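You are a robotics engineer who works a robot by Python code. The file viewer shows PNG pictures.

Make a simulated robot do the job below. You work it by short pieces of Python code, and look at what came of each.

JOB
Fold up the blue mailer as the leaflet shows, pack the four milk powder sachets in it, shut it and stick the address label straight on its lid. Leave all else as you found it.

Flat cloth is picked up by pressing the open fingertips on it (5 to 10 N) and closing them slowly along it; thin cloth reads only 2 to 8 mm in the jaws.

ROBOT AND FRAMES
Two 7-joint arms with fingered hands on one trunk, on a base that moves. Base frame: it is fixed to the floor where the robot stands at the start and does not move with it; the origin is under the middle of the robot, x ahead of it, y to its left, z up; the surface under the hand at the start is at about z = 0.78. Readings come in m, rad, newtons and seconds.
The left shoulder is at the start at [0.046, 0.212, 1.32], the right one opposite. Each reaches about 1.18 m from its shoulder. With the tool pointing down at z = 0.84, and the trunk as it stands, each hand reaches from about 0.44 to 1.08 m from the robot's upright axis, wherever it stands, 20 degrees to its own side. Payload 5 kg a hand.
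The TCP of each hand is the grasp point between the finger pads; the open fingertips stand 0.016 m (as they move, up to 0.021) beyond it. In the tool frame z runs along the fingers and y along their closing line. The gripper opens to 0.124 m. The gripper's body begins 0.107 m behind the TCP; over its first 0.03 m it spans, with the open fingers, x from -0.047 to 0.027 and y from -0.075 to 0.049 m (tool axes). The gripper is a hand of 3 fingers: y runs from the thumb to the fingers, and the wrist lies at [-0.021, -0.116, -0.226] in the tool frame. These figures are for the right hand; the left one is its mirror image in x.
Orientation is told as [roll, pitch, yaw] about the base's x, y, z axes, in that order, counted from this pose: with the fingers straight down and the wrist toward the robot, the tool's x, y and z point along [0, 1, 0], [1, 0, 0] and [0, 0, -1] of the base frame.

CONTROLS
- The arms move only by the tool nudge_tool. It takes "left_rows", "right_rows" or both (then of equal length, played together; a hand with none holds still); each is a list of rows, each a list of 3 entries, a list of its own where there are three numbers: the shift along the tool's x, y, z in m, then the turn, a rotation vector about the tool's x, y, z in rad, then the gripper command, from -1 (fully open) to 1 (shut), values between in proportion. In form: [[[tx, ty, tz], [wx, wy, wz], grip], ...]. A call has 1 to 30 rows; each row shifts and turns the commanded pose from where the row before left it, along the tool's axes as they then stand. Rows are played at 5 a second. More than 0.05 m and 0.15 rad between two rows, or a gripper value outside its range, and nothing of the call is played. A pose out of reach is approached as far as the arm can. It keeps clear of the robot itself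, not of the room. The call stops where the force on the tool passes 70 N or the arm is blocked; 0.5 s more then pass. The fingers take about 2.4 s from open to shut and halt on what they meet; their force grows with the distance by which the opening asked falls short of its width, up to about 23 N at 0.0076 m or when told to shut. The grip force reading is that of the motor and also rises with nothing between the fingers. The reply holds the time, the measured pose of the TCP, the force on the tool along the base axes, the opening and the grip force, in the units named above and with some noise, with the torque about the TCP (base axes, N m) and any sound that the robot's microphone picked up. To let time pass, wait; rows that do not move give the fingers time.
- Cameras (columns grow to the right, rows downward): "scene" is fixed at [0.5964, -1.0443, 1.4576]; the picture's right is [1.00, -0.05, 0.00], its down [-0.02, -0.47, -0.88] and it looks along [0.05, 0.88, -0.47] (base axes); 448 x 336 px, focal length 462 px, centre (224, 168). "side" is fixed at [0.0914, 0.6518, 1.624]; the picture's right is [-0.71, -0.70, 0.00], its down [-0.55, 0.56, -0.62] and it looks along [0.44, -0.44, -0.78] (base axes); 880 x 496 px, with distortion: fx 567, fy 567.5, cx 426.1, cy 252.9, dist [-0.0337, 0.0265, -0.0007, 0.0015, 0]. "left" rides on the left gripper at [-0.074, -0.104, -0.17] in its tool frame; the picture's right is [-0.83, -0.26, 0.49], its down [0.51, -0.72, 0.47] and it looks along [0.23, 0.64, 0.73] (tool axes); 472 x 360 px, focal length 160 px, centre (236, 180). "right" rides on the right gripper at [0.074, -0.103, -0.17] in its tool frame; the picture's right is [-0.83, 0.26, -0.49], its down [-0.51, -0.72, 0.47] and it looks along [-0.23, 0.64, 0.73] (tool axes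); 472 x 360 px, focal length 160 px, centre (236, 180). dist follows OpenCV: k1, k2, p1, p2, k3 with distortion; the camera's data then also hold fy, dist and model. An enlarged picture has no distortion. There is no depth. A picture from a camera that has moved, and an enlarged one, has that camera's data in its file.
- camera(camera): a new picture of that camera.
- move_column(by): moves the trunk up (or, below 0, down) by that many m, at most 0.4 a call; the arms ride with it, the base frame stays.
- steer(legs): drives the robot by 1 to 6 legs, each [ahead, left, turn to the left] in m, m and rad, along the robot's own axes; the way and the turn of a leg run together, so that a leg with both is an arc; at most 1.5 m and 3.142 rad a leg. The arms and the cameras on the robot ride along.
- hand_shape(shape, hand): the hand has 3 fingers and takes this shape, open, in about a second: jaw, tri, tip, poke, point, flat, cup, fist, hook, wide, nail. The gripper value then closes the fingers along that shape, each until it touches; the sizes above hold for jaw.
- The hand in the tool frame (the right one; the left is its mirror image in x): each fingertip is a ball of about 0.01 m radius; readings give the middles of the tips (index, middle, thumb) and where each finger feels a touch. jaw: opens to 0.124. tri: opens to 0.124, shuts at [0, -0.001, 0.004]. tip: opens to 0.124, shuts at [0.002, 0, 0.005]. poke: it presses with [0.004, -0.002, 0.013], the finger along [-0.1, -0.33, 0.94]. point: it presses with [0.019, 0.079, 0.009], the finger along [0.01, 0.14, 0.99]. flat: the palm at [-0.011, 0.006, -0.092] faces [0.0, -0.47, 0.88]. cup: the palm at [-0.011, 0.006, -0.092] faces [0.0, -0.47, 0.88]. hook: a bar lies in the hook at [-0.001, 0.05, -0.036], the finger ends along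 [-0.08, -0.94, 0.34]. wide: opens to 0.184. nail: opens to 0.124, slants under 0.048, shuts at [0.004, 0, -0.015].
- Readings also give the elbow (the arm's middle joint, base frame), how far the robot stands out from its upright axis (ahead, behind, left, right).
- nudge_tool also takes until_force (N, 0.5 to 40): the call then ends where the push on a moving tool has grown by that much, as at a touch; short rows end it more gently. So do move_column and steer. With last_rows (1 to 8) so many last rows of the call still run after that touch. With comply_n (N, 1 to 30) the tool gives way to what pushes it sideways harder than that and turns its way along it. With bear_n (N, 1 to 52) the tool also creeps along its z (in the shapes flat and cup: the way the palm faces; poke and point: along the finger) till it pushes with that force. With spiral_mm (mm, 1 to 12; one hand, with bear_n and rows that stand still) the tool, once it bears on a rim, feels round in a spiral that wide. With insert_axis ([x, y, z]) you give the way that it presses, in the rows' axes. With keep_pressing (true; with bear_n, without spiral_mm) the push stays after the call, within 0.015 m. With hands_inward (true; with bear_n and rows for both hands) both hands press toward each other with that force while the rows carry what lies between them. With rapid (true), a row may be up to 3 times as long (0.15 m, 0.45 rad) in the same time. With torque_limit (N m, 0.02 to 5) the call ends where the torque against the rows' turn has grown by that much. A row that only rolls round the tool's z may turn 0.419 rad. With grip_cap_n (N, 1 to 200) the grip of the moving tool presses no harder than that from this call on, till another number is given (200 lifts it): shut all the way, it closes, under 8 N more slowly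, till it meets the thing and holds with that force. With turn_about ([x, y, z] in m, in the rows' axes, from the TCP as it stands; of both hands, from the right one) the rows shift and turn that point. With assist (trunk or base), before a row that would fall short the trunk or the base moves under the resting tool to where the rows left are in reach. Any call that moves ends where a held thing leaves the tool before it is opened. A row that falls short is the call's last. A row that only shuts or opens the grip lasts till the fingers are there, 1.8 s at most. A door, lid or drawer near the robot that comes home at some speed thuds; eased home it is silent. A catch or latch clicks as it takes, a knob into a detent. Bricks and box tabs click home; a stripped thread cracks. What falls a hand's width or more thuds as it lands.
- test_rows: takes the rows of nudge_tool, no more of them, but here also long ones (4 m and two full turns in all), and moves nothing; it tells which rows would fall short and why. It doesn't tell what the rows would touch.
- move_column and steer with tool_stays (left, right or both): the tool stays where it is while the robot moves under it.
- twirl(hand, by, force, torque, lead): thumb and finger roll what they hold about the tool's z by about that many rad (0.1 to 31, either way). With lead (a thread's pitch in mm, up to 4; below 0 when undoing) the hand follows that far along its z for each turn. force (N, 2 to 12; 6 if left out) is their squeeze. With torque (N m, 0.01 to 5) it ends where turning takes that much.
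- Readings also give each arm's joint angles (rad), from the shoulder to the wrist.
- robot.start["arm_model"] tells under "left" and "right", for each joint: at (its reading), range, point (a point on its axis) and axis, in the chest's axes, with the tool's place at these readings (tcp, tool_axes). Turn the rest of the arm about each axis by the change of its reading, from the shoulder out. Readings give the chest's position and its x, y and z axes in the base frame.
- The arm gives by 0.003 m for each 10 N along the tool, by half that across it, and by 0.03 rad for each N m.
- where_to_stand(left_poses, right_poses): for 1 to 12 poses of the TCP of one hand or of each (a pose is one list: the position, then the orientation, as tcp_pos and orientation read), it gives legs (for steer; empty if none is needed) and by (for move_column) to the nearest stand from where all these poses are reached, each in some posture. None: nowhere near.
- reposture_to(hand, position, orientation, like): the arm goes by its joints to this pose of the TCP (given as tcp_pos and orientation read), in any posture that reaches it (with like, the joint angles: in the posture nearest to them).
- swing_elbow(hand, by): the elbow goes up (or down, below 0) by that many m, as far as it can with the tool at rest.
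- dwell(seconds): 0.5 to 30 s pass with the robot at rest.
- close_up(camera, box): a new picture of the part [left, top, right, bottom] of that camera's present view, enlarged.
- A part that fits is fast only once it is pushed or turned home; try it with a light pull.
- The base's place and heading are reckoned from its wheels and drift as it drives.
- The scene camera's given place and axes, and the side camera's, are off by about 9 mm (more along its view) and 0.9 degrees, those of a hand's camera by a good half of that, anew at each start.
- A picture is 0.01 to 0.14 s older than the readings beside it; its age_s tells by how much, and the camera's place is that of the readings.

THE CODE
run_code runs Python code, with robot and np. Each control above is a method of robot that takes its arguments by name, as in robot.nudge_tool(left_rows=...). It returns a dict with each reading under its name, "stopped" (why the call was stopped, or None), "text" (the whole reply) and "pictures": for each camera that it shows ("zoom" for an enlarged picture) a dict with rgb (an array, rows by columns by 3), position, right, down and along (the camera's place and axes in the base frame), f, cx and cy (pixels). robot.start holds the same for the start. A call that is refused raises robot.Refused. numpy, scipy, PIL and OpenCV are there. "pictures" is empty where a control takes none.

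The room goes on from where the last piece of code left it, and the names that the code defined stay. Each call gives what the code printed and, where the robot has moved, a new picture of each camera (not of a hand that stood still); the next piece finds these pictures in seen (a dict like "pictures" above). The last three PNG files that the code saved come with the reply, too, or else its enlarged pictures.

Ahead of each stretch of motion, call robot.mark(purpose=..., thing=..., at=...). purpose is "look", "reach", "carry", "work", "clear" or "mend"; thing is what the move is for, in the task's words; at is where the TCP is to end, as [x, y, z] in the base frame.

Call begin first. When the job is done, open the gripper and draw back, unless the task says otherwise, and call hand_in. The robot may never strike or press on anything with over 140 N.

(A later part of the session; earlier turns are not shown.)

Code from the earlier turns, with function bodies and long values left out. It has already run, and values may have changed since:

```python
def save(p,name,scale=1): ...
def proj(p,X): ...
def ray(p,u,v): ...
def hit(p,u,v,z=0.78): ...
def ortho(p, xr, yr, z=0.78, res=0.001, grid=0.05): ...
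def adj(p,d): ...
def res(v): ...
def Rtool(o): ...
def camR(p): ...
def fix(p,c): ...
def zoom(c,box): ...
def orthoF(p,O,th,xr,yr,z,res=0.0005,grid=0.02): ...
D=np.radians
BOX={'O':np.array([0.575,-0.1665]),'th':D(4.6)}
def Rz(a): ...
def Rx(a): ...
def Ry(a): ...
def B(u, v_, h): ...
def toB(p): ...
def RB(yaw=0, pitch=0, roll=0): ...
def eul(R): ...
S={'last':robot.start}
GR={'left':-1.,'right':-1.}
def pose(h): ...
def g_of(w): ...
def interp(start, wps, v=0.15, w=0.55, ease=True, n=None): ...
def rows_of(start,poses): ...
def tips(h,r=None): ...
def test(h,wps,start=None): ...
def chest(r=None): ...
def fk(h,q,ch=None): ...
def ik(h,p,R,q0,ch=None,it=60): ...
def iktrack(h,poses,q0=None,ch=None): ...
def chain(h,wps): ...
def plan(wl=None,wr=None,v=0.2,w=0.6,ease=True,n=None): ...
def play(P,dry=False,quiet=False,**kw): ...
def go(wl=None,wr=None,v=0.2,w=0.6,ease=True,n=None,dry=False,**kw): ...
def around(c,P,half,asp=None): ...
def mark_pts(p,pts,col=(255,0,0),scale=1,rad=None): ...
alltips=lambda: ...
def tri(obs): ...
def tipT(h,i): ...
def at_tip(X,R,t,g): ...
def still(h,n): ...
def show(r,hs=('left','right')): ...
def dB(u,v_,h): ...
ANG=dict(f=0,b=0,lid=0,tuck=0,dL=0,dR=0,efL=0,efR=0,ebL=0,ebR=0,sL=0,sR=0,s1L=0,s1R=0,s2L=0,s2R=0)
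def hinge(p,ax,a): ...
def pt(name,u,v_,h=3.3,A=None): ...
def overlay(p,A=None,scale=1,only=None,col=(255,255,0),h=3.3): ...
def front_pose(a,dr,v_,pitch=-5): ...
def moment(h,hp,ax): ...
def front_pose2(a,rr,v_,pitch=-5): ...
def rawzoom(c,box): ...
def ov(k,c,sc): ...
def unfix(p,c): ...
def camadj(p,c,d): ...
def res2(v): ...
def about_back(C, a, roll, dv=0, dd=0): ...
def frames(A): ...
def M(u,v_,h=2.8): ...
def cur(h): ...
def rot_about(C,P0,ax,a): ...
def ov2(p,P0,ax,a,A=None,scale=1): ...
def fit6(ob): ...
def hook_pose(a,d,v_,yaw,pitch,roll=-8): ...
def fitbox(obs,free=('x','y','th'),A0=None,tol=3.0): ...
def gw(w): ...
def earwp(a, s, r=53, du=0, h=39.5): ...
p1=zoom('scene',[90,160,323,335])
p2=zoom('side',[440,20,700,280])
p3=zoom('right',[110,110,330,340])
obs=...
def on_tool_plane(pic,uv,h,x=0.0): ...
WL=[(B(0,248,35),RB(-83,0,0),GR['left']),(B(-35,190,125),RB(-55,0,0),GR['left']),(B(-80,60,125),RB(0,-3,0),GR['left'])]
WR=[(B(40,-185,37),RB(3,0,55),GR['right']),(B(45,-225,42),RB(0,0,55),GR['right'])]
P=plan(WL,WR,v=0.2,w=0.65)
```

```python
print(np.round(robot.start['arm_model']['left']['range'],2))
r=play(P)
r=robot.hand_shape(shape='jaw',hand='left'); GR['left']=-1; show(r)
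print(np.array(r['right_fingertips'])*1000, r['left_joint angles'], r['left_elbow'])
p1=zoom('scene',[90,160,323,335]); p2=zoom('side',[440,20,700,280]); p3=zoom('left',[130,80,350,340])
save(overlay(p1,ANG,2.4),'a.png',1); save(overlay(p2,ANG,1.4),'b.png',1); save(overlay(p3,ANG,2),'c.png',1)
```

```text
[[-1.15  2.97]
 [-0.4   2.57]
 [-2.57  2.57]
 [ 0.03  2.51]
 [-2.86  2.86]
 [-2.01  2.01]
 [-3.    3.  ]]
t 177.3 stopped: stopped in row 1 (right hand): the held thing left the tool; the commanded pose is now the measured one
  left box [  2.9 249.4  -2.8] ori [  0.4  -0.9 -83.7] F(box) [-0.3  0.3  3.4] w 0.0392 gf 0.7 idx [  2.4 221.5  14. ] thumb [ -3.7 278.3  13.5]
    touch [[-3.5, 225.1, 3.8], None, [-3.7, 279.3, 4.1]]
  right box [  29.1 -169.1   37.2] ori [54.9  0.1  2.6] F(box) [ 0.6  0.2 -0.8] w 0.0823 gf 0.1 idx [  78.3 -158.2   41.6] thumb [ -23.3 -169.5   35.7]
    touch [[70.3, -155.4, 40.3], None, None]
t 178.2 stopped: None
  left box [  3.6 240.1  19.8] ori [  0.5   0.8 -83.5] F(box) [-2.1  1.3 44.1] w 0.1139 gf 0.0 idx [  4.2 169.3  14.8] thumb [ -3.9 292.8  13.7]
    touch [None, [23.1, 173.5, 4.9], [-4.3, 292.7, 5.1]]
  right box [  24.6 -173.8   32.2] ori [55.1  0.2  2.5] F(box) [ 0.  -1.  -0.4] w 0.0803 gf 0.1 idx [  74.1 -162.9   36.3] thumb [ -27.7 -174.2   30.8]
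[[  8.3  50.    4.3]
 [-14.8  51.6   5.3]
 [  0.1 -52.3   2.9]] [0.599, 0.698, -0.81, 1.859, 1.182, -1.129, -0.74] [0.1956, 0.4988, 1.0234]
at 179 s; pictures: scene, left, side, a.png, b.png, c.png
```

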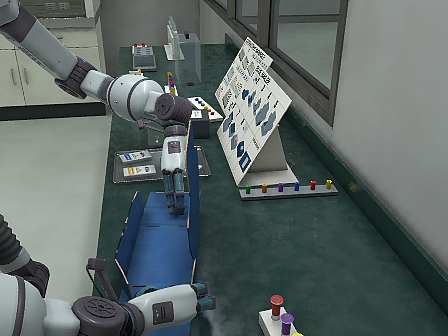

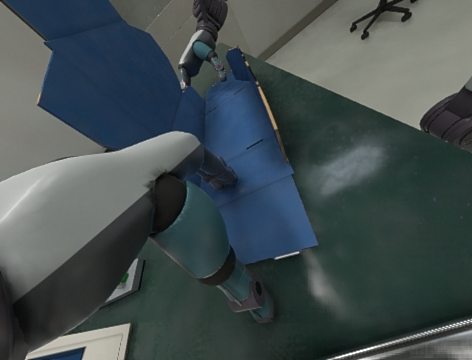

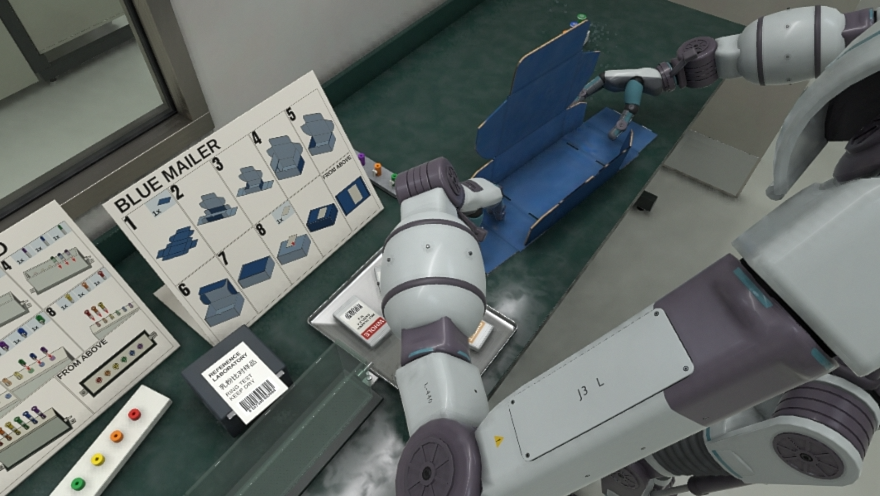

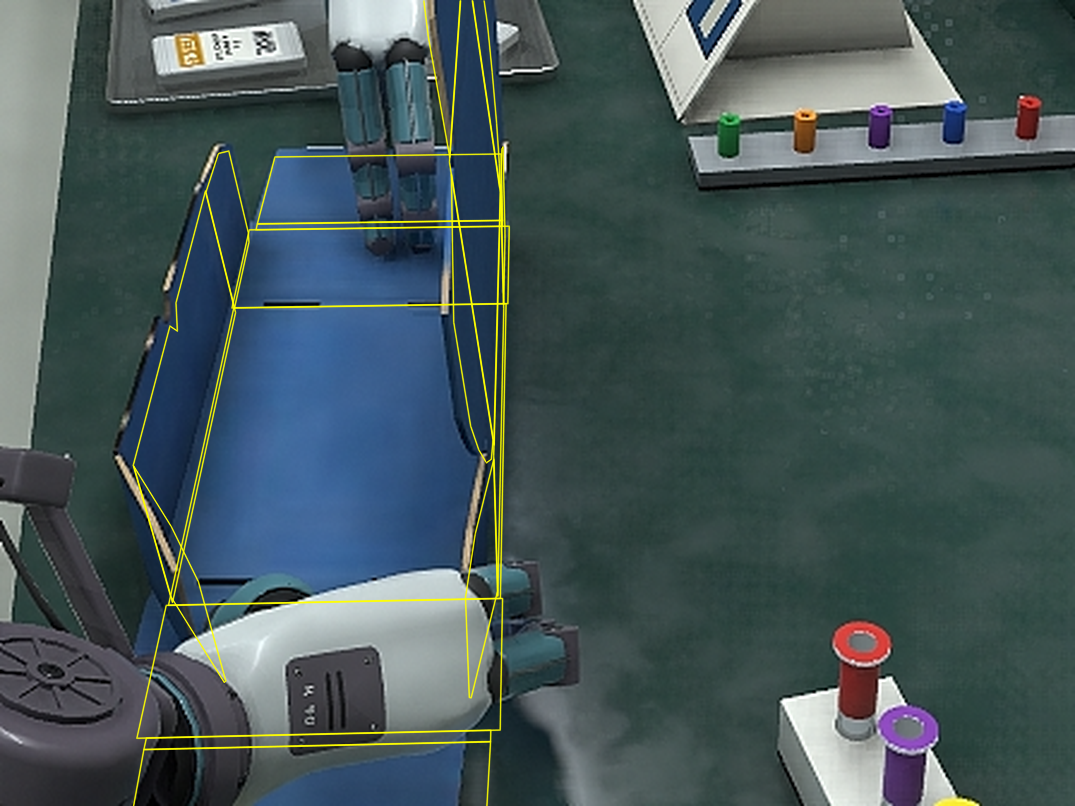

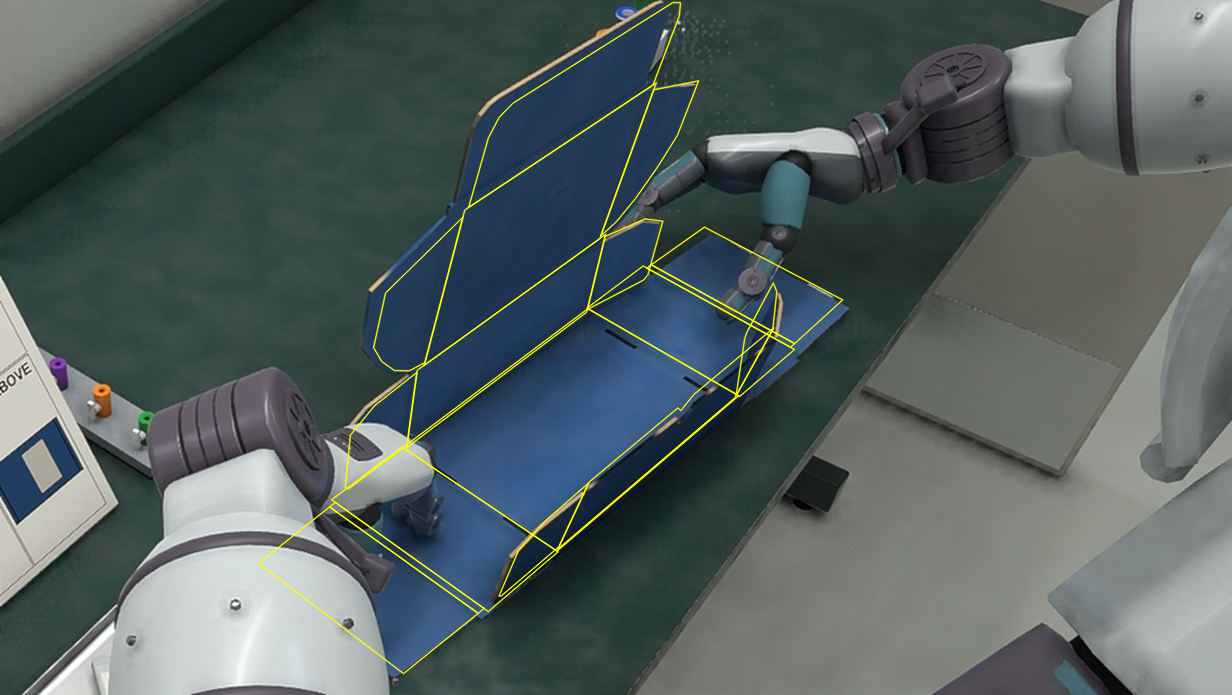

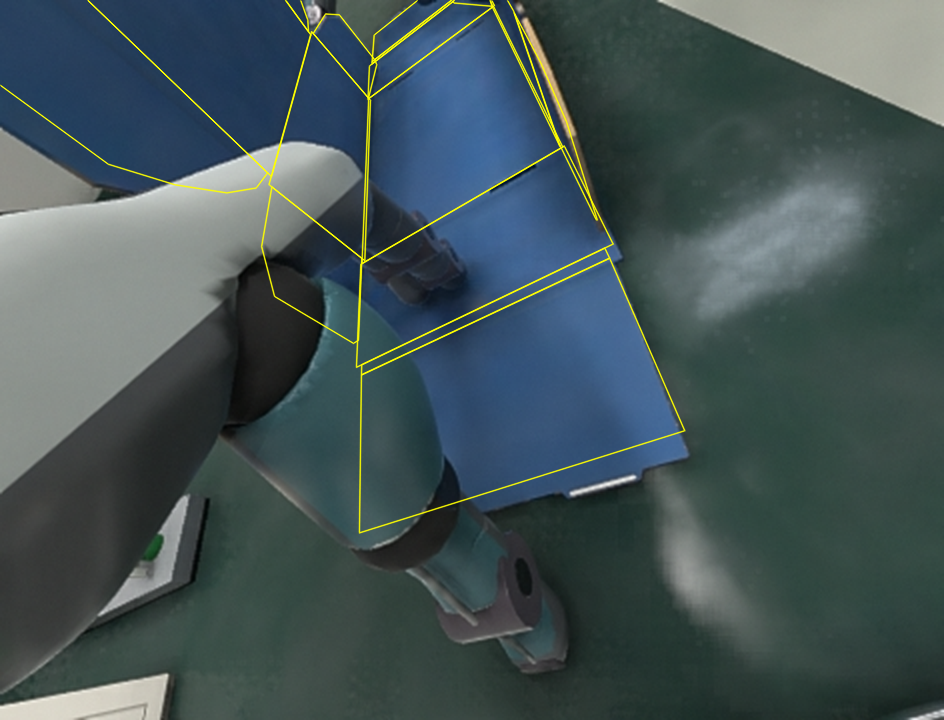

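```python
r=robot.dwell(seconds=0.5); show(r); print(GR)
print(toB(cur('left')[0]))
```

```text
t 179.3 stopped: None
  left box [  2.3 249.   13. ] ori [  1.5  -4.  -83.8] F(box) [-3.2  9.  39.8] w 0.124 gf 0.1 idx [  1.7 175.   15. ] thumb [ -6.8 329.7   8. ]
    touch [None, [20.9, 172.8, 3.8], [-7.7, 329.4, 0.1]]
  right box [  26.6 -169.1   37. ] ori [54.8  0.   2.6] F(box) [ 0.5 -0.5  0.1] w 0.0808 gf 0.1 idx [  77.7 -158.    41.5] thumb [ -25.8 -169.6   35.4]
   {'left_mean force': [-3.47, 6.59, 37.39], 'right_mean force': [-0.08, -0.21, -0.11]}
{'left': -1, 'right': np.float64(0.10869565217391308)}
[  2.98963676 247.25222441   0.98849595]
at 179 s; pictures: scene, side
```

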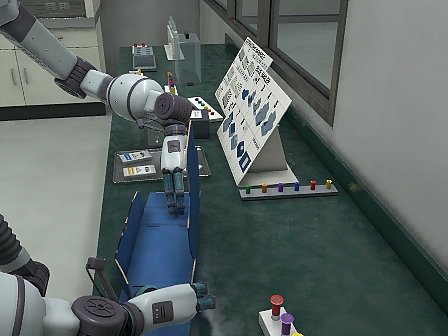

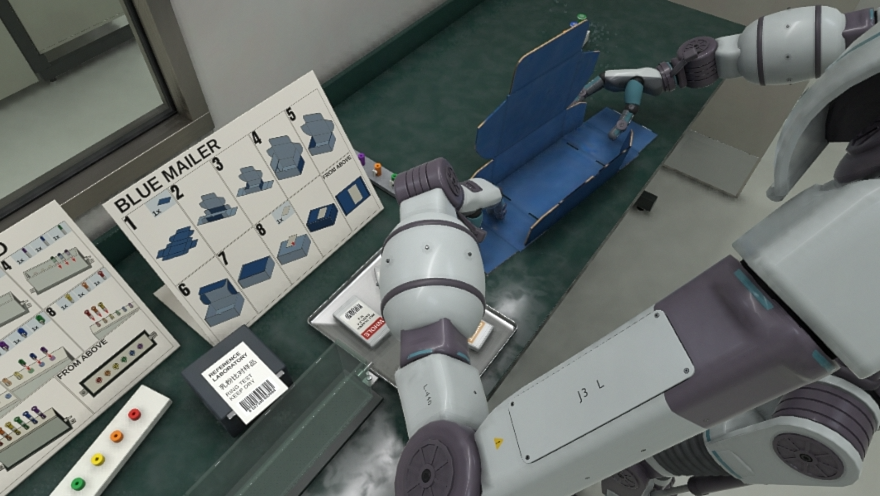

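```python
g6=g_of(0.06)
WL=[(B(0,248,50),RB(-83,0,0),-1),(B(-45,190,125),RB(-58,0,0),-0.4),(B(-86,60,115),RB(0,-3,0),g6)]
WR=[(B(38,-188,39),RB(3,0,55),GR['right']),(B(45,-232,45),RB(0,0,55),GR['right'])]
r=go(WL,WR,v=0.2,w=0.65)
print(r['left_joint angles'], r['left_elbow'])
if not r['stopped']:
    p1=zoom('scene',[90,160,323,335]); p2=zoom('side',[440,20,700,280]); p3=zoom('left',[130,80,400,340])
    save(overlay(p1,ANG,2.4),'a.png',1); save(overlay(p2,ANG,1.4),'b.png',1); save(overlay(p3,ANG,2),'c.png',1)
```

```text
t 183.4 stopped: None
  left box [-86.7  61.6 108.5] ori [ 0.6 -2.2 -0.9] F(box) [-0.7  0.1  0.1] w 0.0596 gf 0.0 idx [-47.5  53.4 105.9] thumb [-127.6   61.5  102.7]
  right box [  45.4 -232.5   43.8] ori [55.   0.  -0.7] F(box) [-0.3 -0.2  0.6] w 0.0827 gf 0.1 idx [  96.8 -223.4   47.9] thumb [  -6.9 -229.9   42.2]
[0.323, 0.164, -0.941, 2.218, -0.349, -1.744, 0.824] [0.1036, 0.2602, 0.8945]
at 183 s; pictures: scene, right, left, side, a.png, b.png, c.png
```

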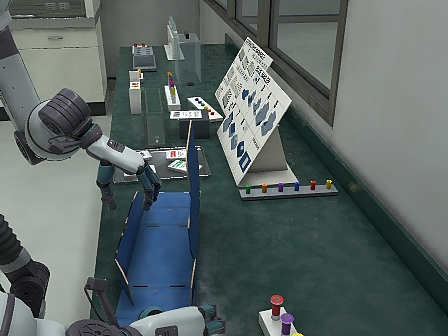

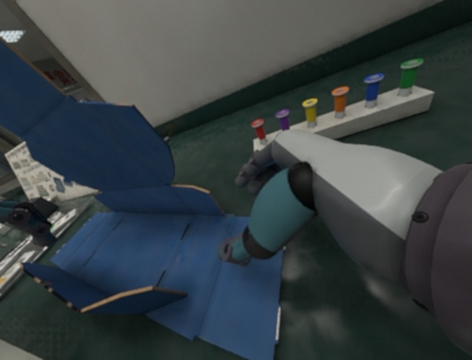

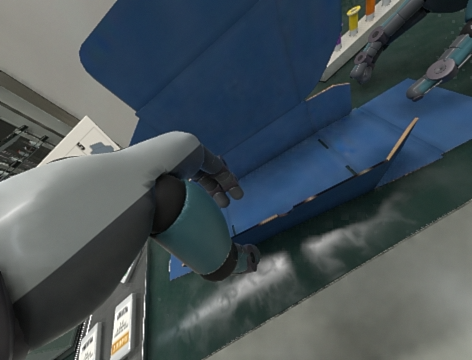

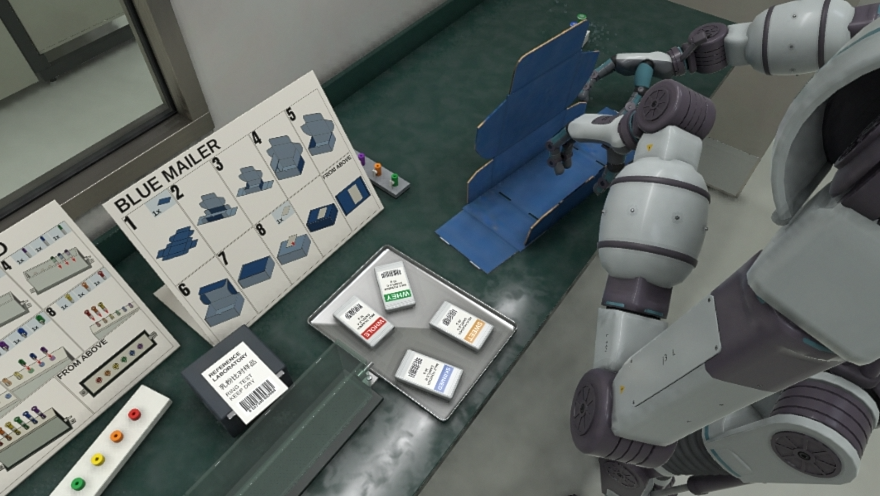

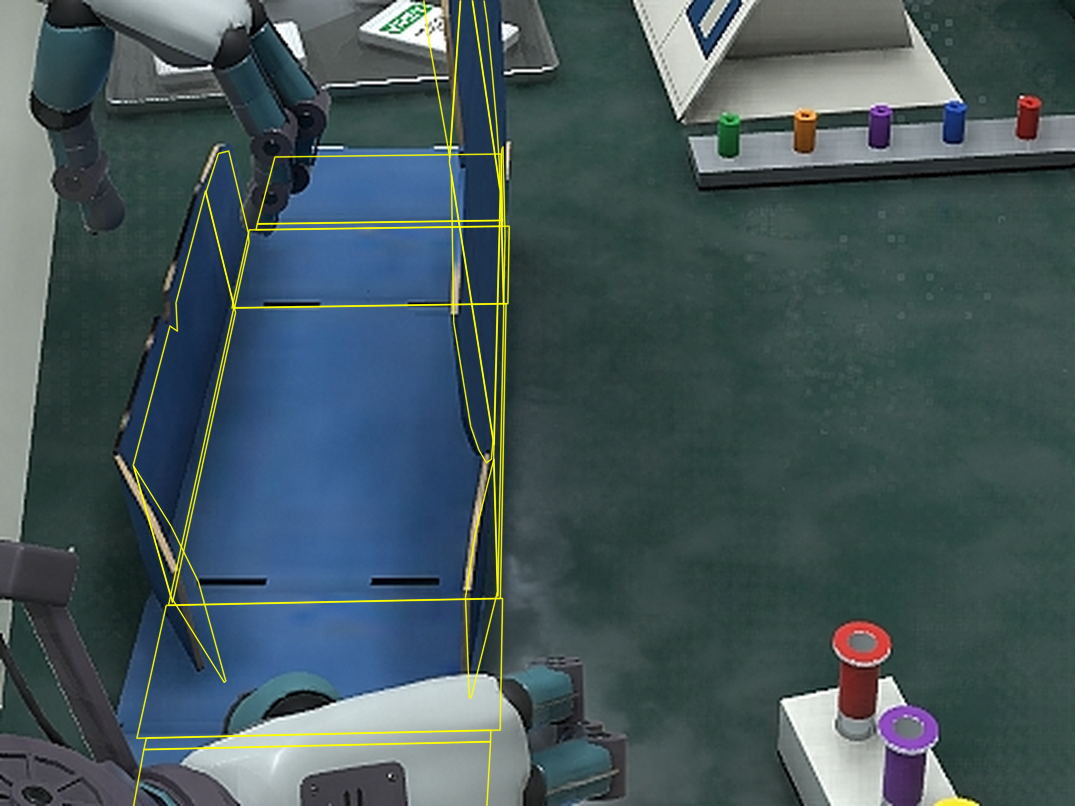

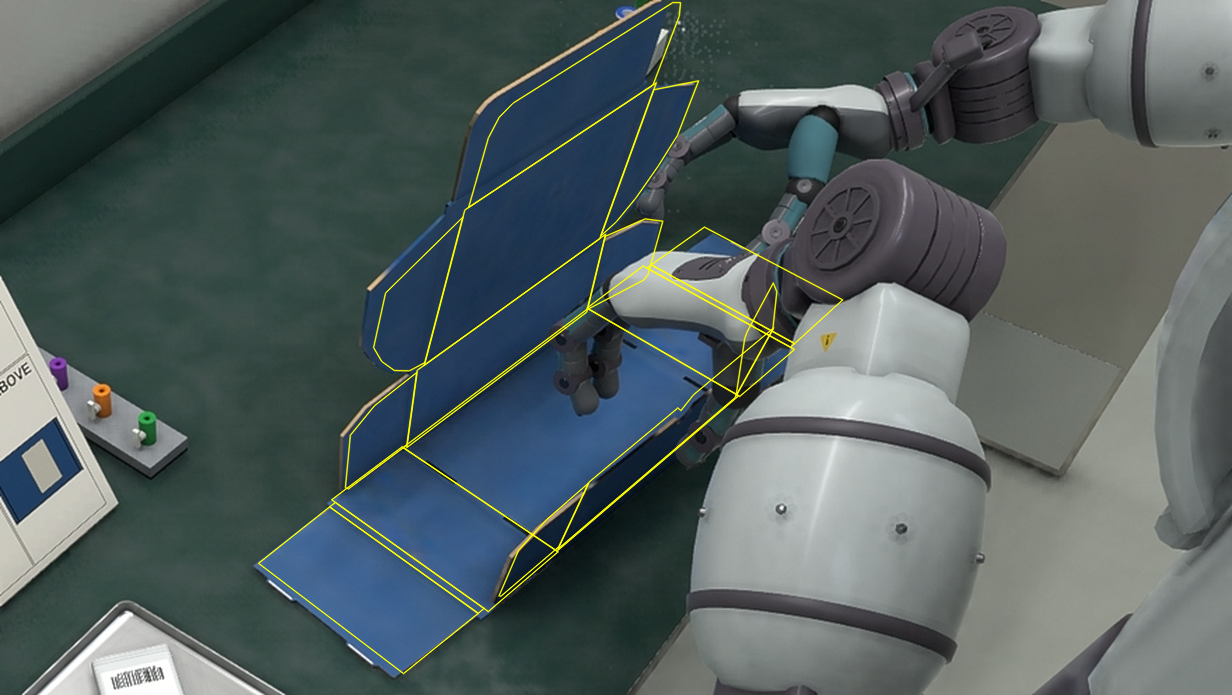

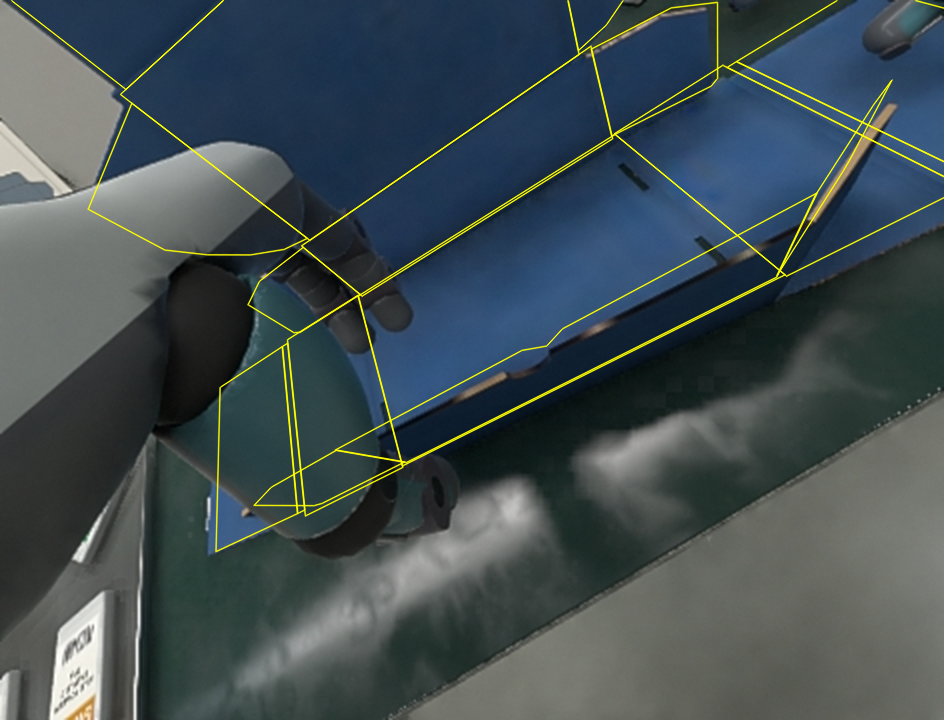

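```python
obs=[(p1,2.4,'floor',M(40,-114),(405,581)),(p1,2.4,'floor',M(-40,114),(292,304)),(p1,2.4,'f',M(-156,-117,1.6),(118,457)),(p1,2.4,'efR',M(-139,-189,1.6),(176,572)),(p1,2.4,'b',M(156,-117,1.6),(487,455)),(p1,2.4,'efL',M(-139,189,1.6),(218,146)),
(p2,1.4,'s2L',M(71,287),(253,565)),(p2,1.4,'s2L',M(-71,287),(397,678)),(p2,1.4,'ebL',M(139,189,1.6),(341,435)),(p2,1.4,'dL',M(274,181,1.6),(368,290)),(p2,1.4,'ebR',M(139,-189,1.6),(657,220)),
(p3,2,'floor',M(40,-114),(634,177)),(p3,2,'efR',M(-139,-189,1.6),(893,105)),(p3,2,'f',M(-156,-117,1.6),(812,220)),(p3,2,'b',M(156,-117,1.6),(588,55)),(p3,2,'ebR',M(139,-189,1.6),(706,10))]
fitbox(obs,free=('x','y','th','f','b','efR','ebR','lid'))
show(S['last'])
save(overlay(p1,ANG,2.0),'a.png',1); save(overlay(p3,ANG,2),'c.png',1)
```

```text
fit {'x': -5.8, 'y': 7.0, 'th': -1.1, 'f': 82.8, 'b': 87.5, 'efR': 29.4, 'ebR': 3.1, 'lid': 5.3} res mm [ 0.3  0.8 -0.1  0.9 -1.5 -1.7  0.5 -0.9  0.2 -2.3  3.3 -1.4  0.1  1.9
 -1.   1.7  1.2  1.3  0.5 -0.8 -0.1  1.4  0.8 -1.1  0.9 -1.8  1.2  0.
 -1.8 -0.5  0.4 -2.7] O [ 0.5012 -0.1525] th -1.65
t 183.4 stopped: None
  left box [-81.8  53.1 108.5] ori [ 0.6 -2.2 -0.9] F(box) [-0.7  0.1  0.1] w 0.0596 gf 0.0 idx [-42.5  45.7 105.9] thumb [-122.7   52.2  102.7]
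  right box [  55.8 -238.4   43.8] ori [55.   0.  -0.7] F(box) [-0.3 -0.2  0.6] w 0.0827 gf 0.1 idx [ 107.1 -228.4   47.9] thumb [   3.5 -236.8   42.2]
at 183 s; pictures: a.png, c.png
```

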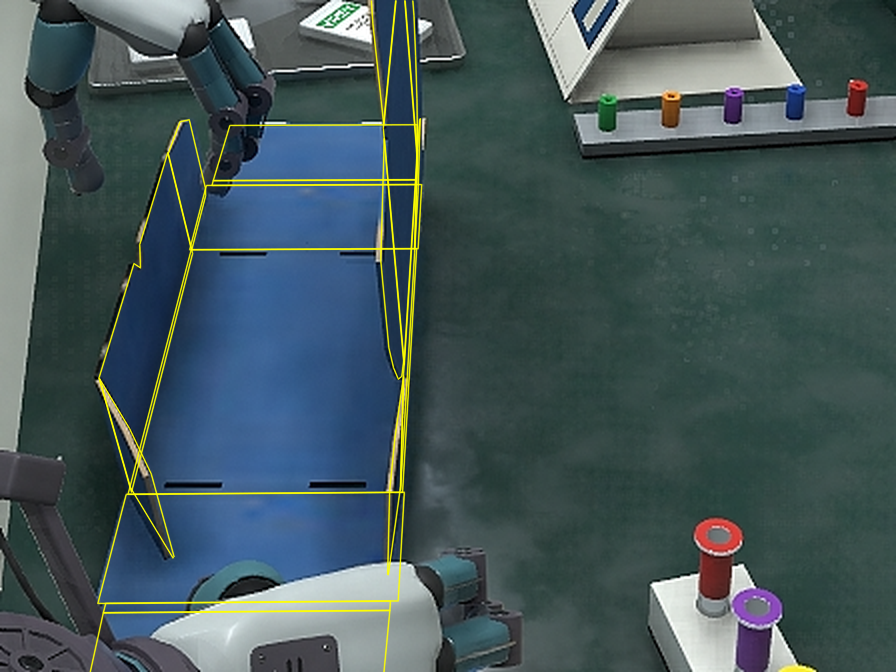

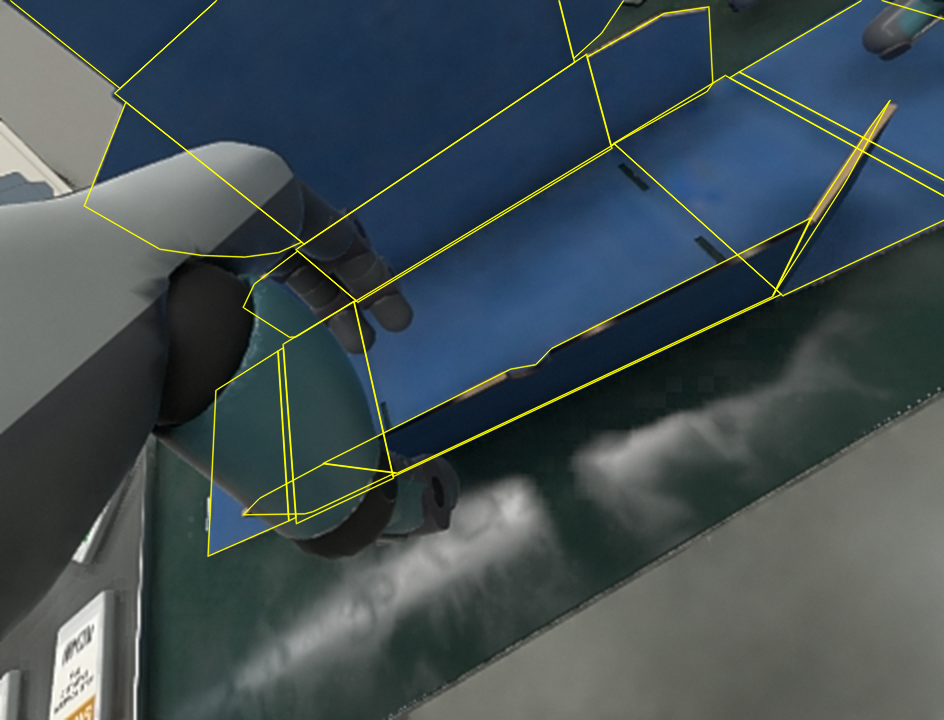

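```python
robot.mark(purpose="reach", thing="the mailer's front wall", at=B(-78.5,55,21).tolist())
RP=RB(0,-4,0); RE=RB(0,0,55)
WL=[(B(-81,55,60),RP,g_of(0.045)),(B(-78.5,55,24),RP,g_of(0.02)),(B(-78.3,55,22),RP,1.0)]
WR=[(B(100,-225,42),RE,0.8),(B(116,-200,38),RE,1.0),(B(116,-176,37),RE,1.0)]
P=plan(WL,WR,v=0.12,n=12)
for h in P: P[h]+=[P[h][-1]]*3
r=play(P,grip_cap_n=200)
print(np.array(r['right_fingertips'])*1000); print(np.array(r['left_fingertips'])*1000)
if not r['stopped'] and r['left_width']<0.01:
    r=robot.nudge_tool(left_rows=still('left',4),bear_n=15,keep_pressing=True); show(r)
p1=zoom('scene',[90,160,323,335]); p2=zoom('side',[440,20,700,280]); p3=zoom('left',[130,80,400,340])
save(overlay(p1,ANG,2.4),'a.png',1); save(overlay(p2,ANG,1.4),'b.png',1); save(overlay(p3,ANG,2),'c.png',1)
```

```text
t 186.9 stopped: None
  left box [-77.9  55.1  21.3] ori [-0.2 -4.1 -1.4] F(box) [-0.4  0.4  0. ] w 0.0 gf 22.7 idx [-70.9  46.7  17.1] thumb [-87.4  55.2  17.7]
    touch [[-76.5, 47.8, 16.8], [-76.6, 69.9, 17.4], [-79.7, 55.1, 18.3]]
  right box [ 115.4 -174.9   37.9] ori [55.2  0.1 -1.7] F(box) [ 0.6 -0.6  0.5] w 0.0 gf 22.9 idx [ 120.  -166.3   42.2] thumb [ 109.4 -172.9   35.5]
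   {'left_mean force': [0.29, 0.09, 0.0], 'right_mean force': [0.03, 0.29, -0.34]}
[[  8.4   4.6   4.6]
 [-15.    1.9   2.7]
 [ -0.9  -6.    3. ]]
[[-8.4  6.6  4.7]
 [14.8  8.4  4.2]
 [ 0.1 -9.7  2.9]]
t 188.1 stopped: None
  left box [-77.3  54.1  20.4] ori [-0.5 -4.2 -1.3] F(box) [-0.5  2.2 14.6] w 0.0 gf 23.1 idx [-70.3  45.8  16.3] thumb [-86.7  54.2  16.8]
    touch [[-76.5, 46.4, 15.6], [-75.7, 69.1, 16.3], [-78.5, 54.0, 16.1]]
  right box [ 115.2 -174.7   37.7] ori [55.2  0.1 -1.7] F(box) [-0.4  0.9  0.7] w 0.0 gf 23.2 idx [ 120.2 -165.5   42.6] thumb [ 110.4 -172.8   36.9]
   {'left_mean force': [-0.77, 1.65, 12.06], 'left_still pressing with': 15, 'right_mean force': [0.05, 0.06, -0.07]}
at 188 s; pictures: scene, right, left, side, a.png, b.png, c.png
```

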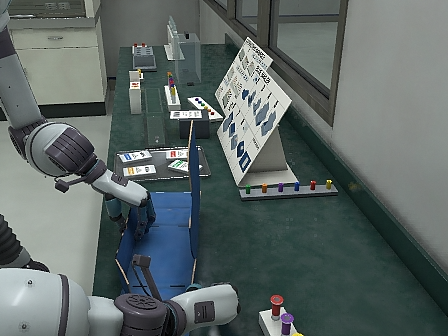

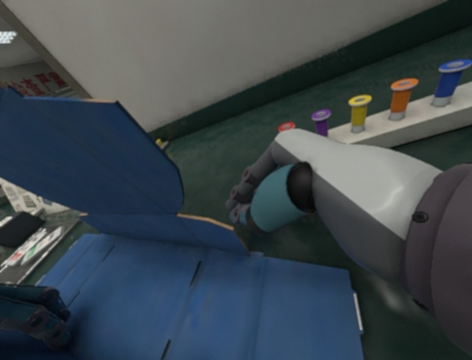

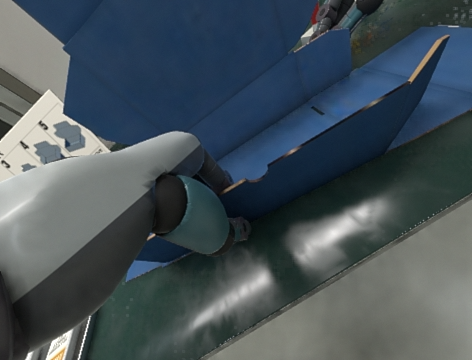

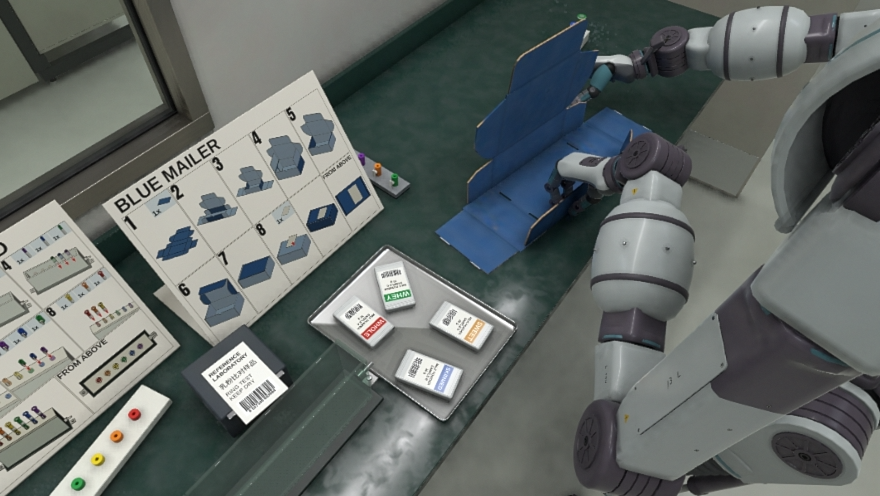

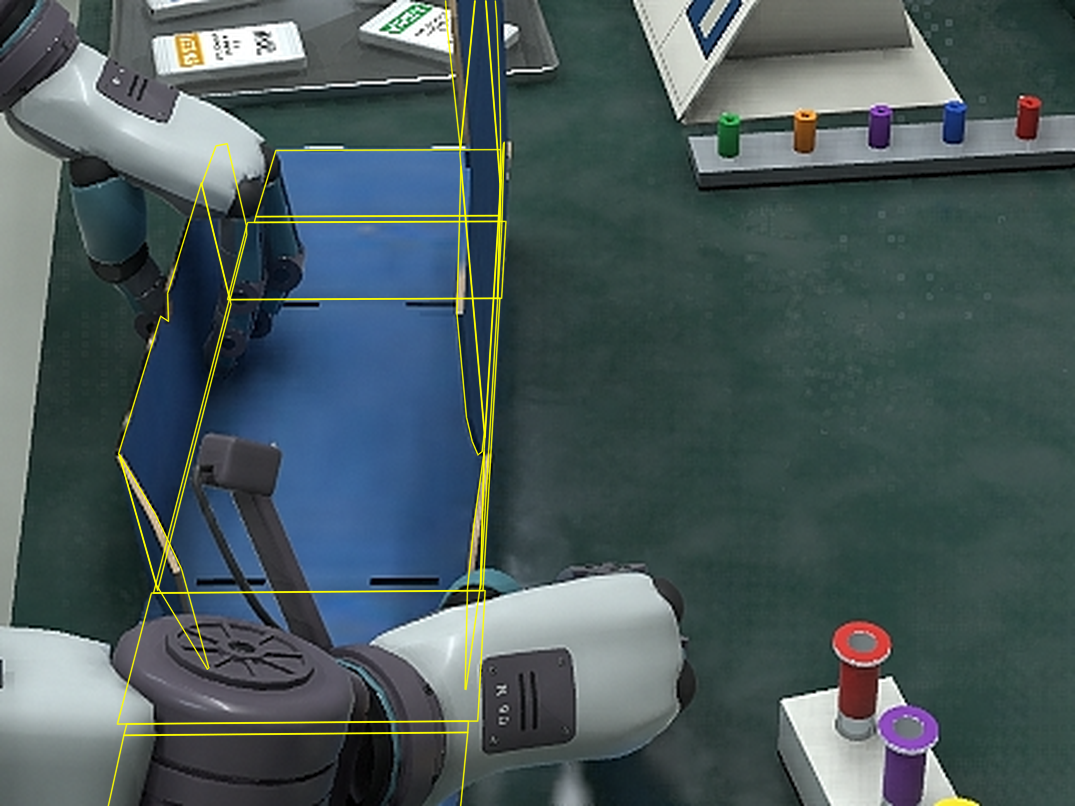

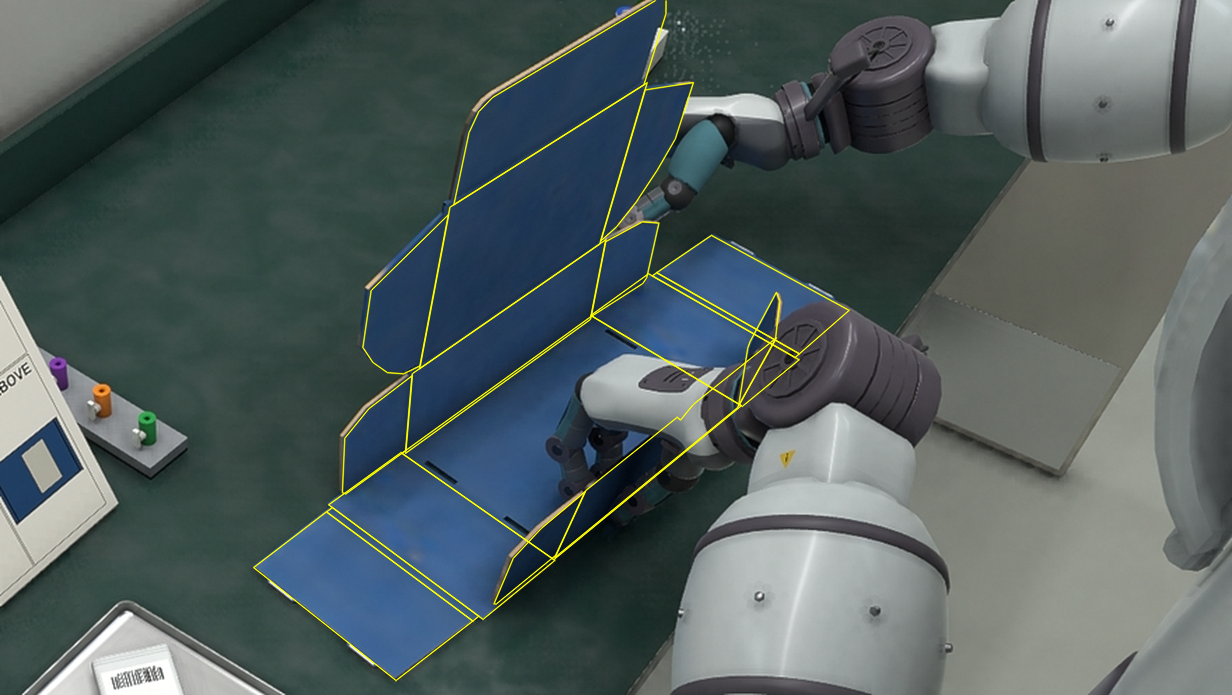

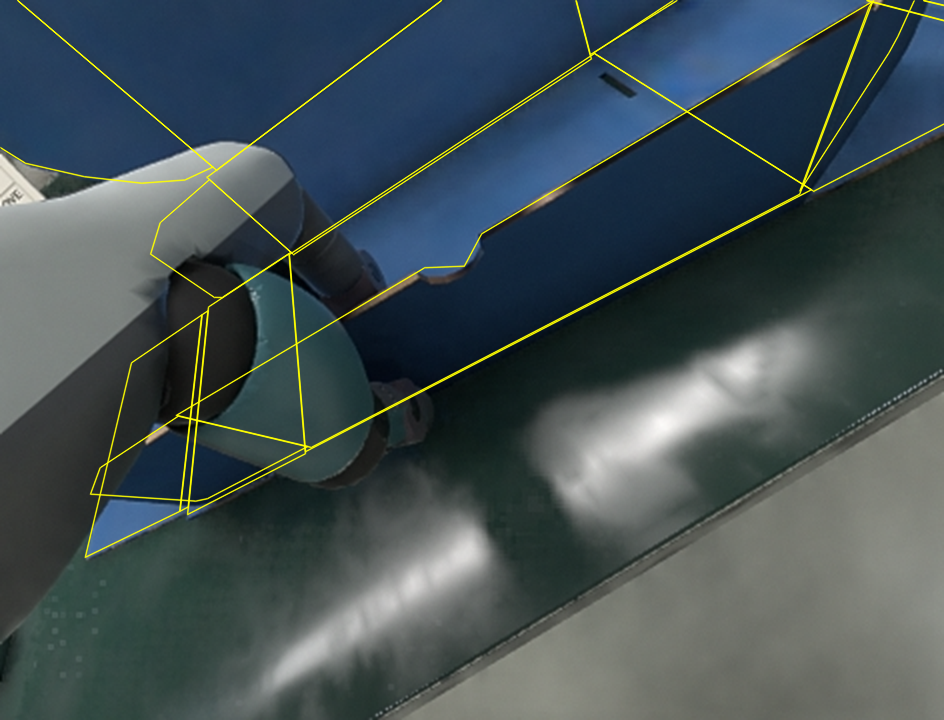

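```python
def earpush(a,s,e,r=54,h=38,hu=None,roll=55):
    # s: -1 right,+1 left ; e: +1 back ear, -1 front ear ; returns the TCP waypoint with the leading shut fingertip on the ear
    hand='right' if s<0 else 'left'; R=RB(0,0,-roll*s)
    tt=np.array([[8.4,4.6,4.6],[-15,1.9,2.7],[-0.9,-6,3]])*np.array([-s,1,1])
    off=(Rz(-BOX['th'])@R@tt.T).T[:,:2]
    H=np.array([e*hu,s*117.6]); d=np.array([-e*np.sin(D(a)),s*np.cos(D(a))]); n=np.array([e*np.cos(D(a)),s*np.sin(D(a))])
    k=np.argmin(off@n); X=H+r*d+10.2*n-off[k]
    return (B(X[0],X[1],h),R,1.0)
W=[earpush(a,-1,1,r=r_,hu=hu) for a,r_,hu in((30,57,75),(50,56,75),(70,55,76),(90,54,78),(110,53,80),(131,52,82))]
print([toB(w[0]).round() for w in W])
robot.mark(purpose="work", thing="the mailer's back right ear", at=W[-1][0].tolist())
r=go(wr=W,v=0.075); show(r,('left',))
p1=zoom('scene',[90,160,323,335]); p2=zoom('side',[490,40,690,200]); p3=zoom('right',[110,110,330,340]); p4=zoom('left',[200,0,460,200])
save(overlay(p1,{'ebR':131},2.0),'a.png',1); save(overlay(p2,{'ebR':131},1.3),'b.png',1); save(overlay(p4,{'ebR':131},2),'c.png',1)
```

```text
[array([  61., -174.,   38.]), array([  45., -163.,   38.]), array([  23., -155.,   38.]), array([  19., -136.,   38.]), array([  22., -118.,   38.]), array([  31., -100.,   38.])]
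t 191.8 stopped: None
  right box [ 31.5 -99.6  39.4] ori [54.7  0.  -1.5] F(box) [ 0.4 -0.4  0.7] w 0.0 gf 22.6 idx [ 36.5 -90.3  44.2] thumb [ 26.7 -97.7  38.6]
   {'left_still pressing with': 15}
t 191.8 stopped: None
  left box [-77.3  54.   20.3] ori [-0.5 -4.4 -1.3] F(box) [-2.4  2.3 16.4] w 0.0 gf 23.0 idx [-70.3  45.7  16.2] thumb [-86.7  54.1  16.7]
    touch [[-76.0, 46.0, 14.8], [-76.5, 68.9, 16.4], [-78.9, 53.9, 16.6]]
   {'left_still pressing with': 15}
at 192 s; pictures: scene, right, side, a.png, b.png, c.png
```

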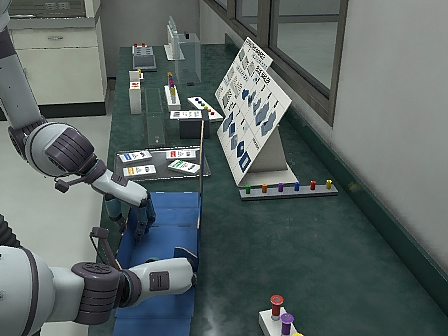

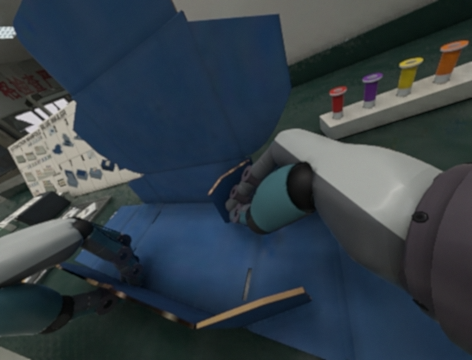

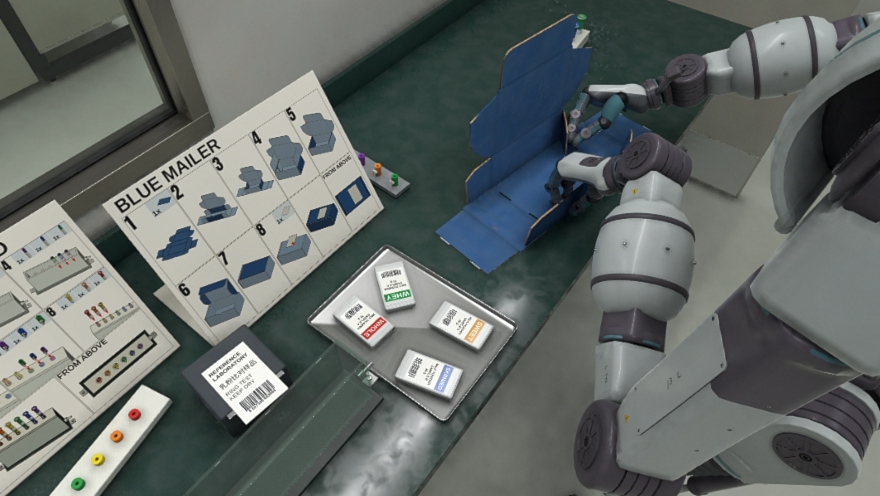

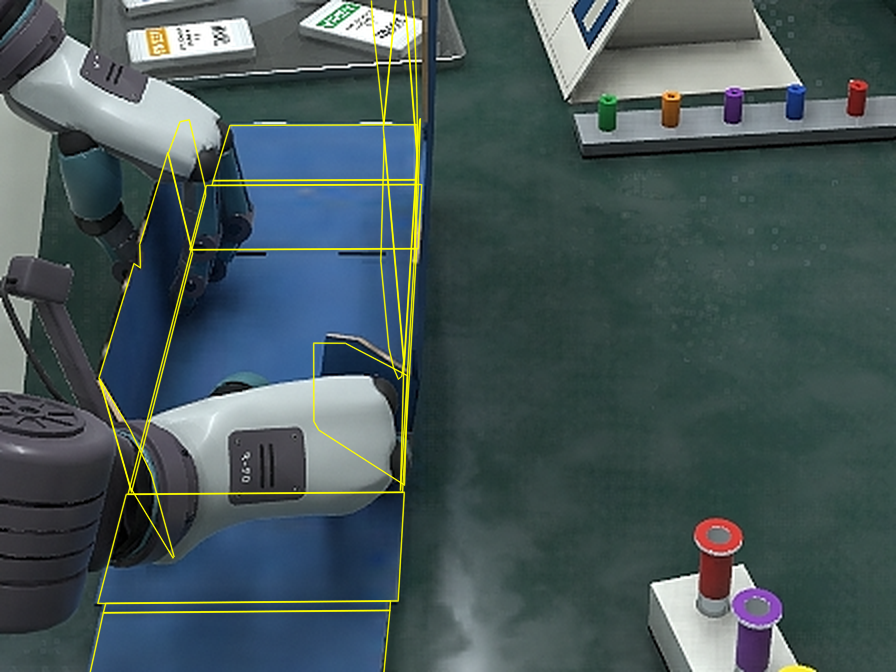

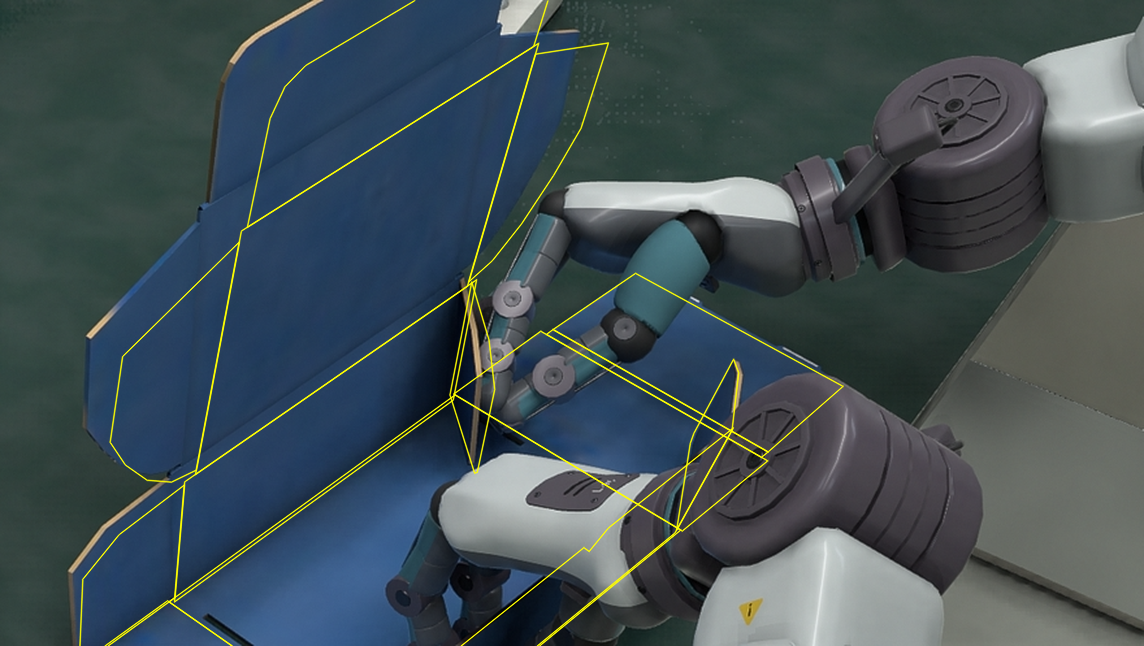

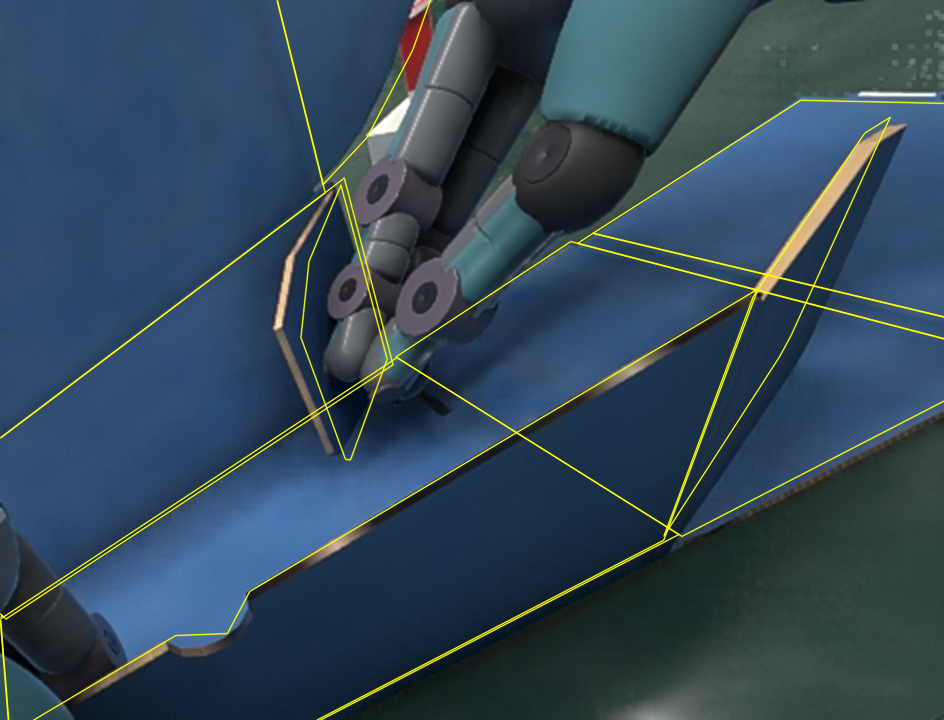

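```python
obs=[(p1,2,'ebR',M(139,-189,1.6),(327,336)),(p4,2,'ebR',M(139,-189,1.6),(279,329)),(p4,2,'ebR',M(152,-164,1.6),(290,259)),(p4,2,'b',M(156,-117,1.6),(333,188)),(p2,1.3,'b',M(156,-117,1.6),(463,279)),(p2,1.3,'ebL',M(139,189,1.6),(71,571)),(p2,1.3,'dL',M(274,181,1.6),(88,339)),(p2,1.3,'dR',M(274,-181,1.6),(578,32))]
a0=dict(ANG)
fitbox(obs,free=('b','ebR','lid'),A0={'ebR':131}); pk=dict(ANG); ANG.update(a0)
```

```text
fit {'b': 83.3, 'ebR': 136.4, 'lid': 4.1} res mm [ 0.9 -1.1 -0.  -0.2  1.2 -1.5  1.2 -3.2  0.8 -2.   1.   0.9  1.5 -0.8
 -0.1 -1.8] O [ 0.5012 -0.1525] th -1.65
at 192 s; pictures: none, as the robot has not moved
```

```python
Wf=[earpush(a,-1,-1,r=r_,hu=hu) for a,r_,hu in((48,57,79),(70,55,79),(90,54,81),(108,53,82),(126,52,84))]
print([toB(w[0]).round() for w in Wf])
W=[(B(20,-135,38),RE,1),(B(8,-190,38),RE,1),(B(-30,-210,38),RE,1),(B(-72,-203,38),RE,1),(B(-82,-182,38),RE,1)]
robot.mark(purpose="work", thing="the mailer's front right ear", at=Wf[-1][0].tolist())
P={'right':interp(cur('right'),W+Wf,0.10,0.6)}
print(len(P['right']))
r=play(P); show(r,('left',))
p1=zoom('scene',[90,160,323,335]); p2=zoom('side',[490,40,690,200]); p3=zoom('right',[110,110,330,340]); p4=zoom('left',[200,0,460,200])
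A={'ebR':89,'efR':131}
save(overlay(p3,A,2.0),'a.png',1); save(overlay(p2,A,1.3),'b.png',1); save(overlay(p4,A,2),'c.png',1)
```

```text
[array([ -48., -172.,   38.]), array([ -35., -155.,   38.]), array([ -32., -136.,   38.]), array([ -33., -120.,   38.]), array([-30., -97.,  38.])]
18
t 196.0 stopped: None
  right box [-29.7 -97.6  37.3] ori [55.1 -0.1 -1.5] F(box) [ 1.4 -0.7  0.8] w 0.0 gf 23.2 idx [-23.6 -90.2  39.9] thumb [-34.5 -96.7  35.7]
   {'left_still pressing with': 15}
t 196.0 stopped: None
  left box [-76.1  53.4  19.9] ori [-0.5 -4.4 -1.4] F(box) [-0.5  0.2 14.8] w 0.0 gf 23.5 idx [-69.2  45.   15.8] thumb [-85.6  53.4  16.3]
    touch [[-74.9, 45.3, 15.6], [-74.9, 68.0, 15.8], [-77.9, 53.1, 17.4]]
   {'left_still pressing with': 15}
at 196 s; pictures: scene, right, side, a.png, b.png, c.png
```

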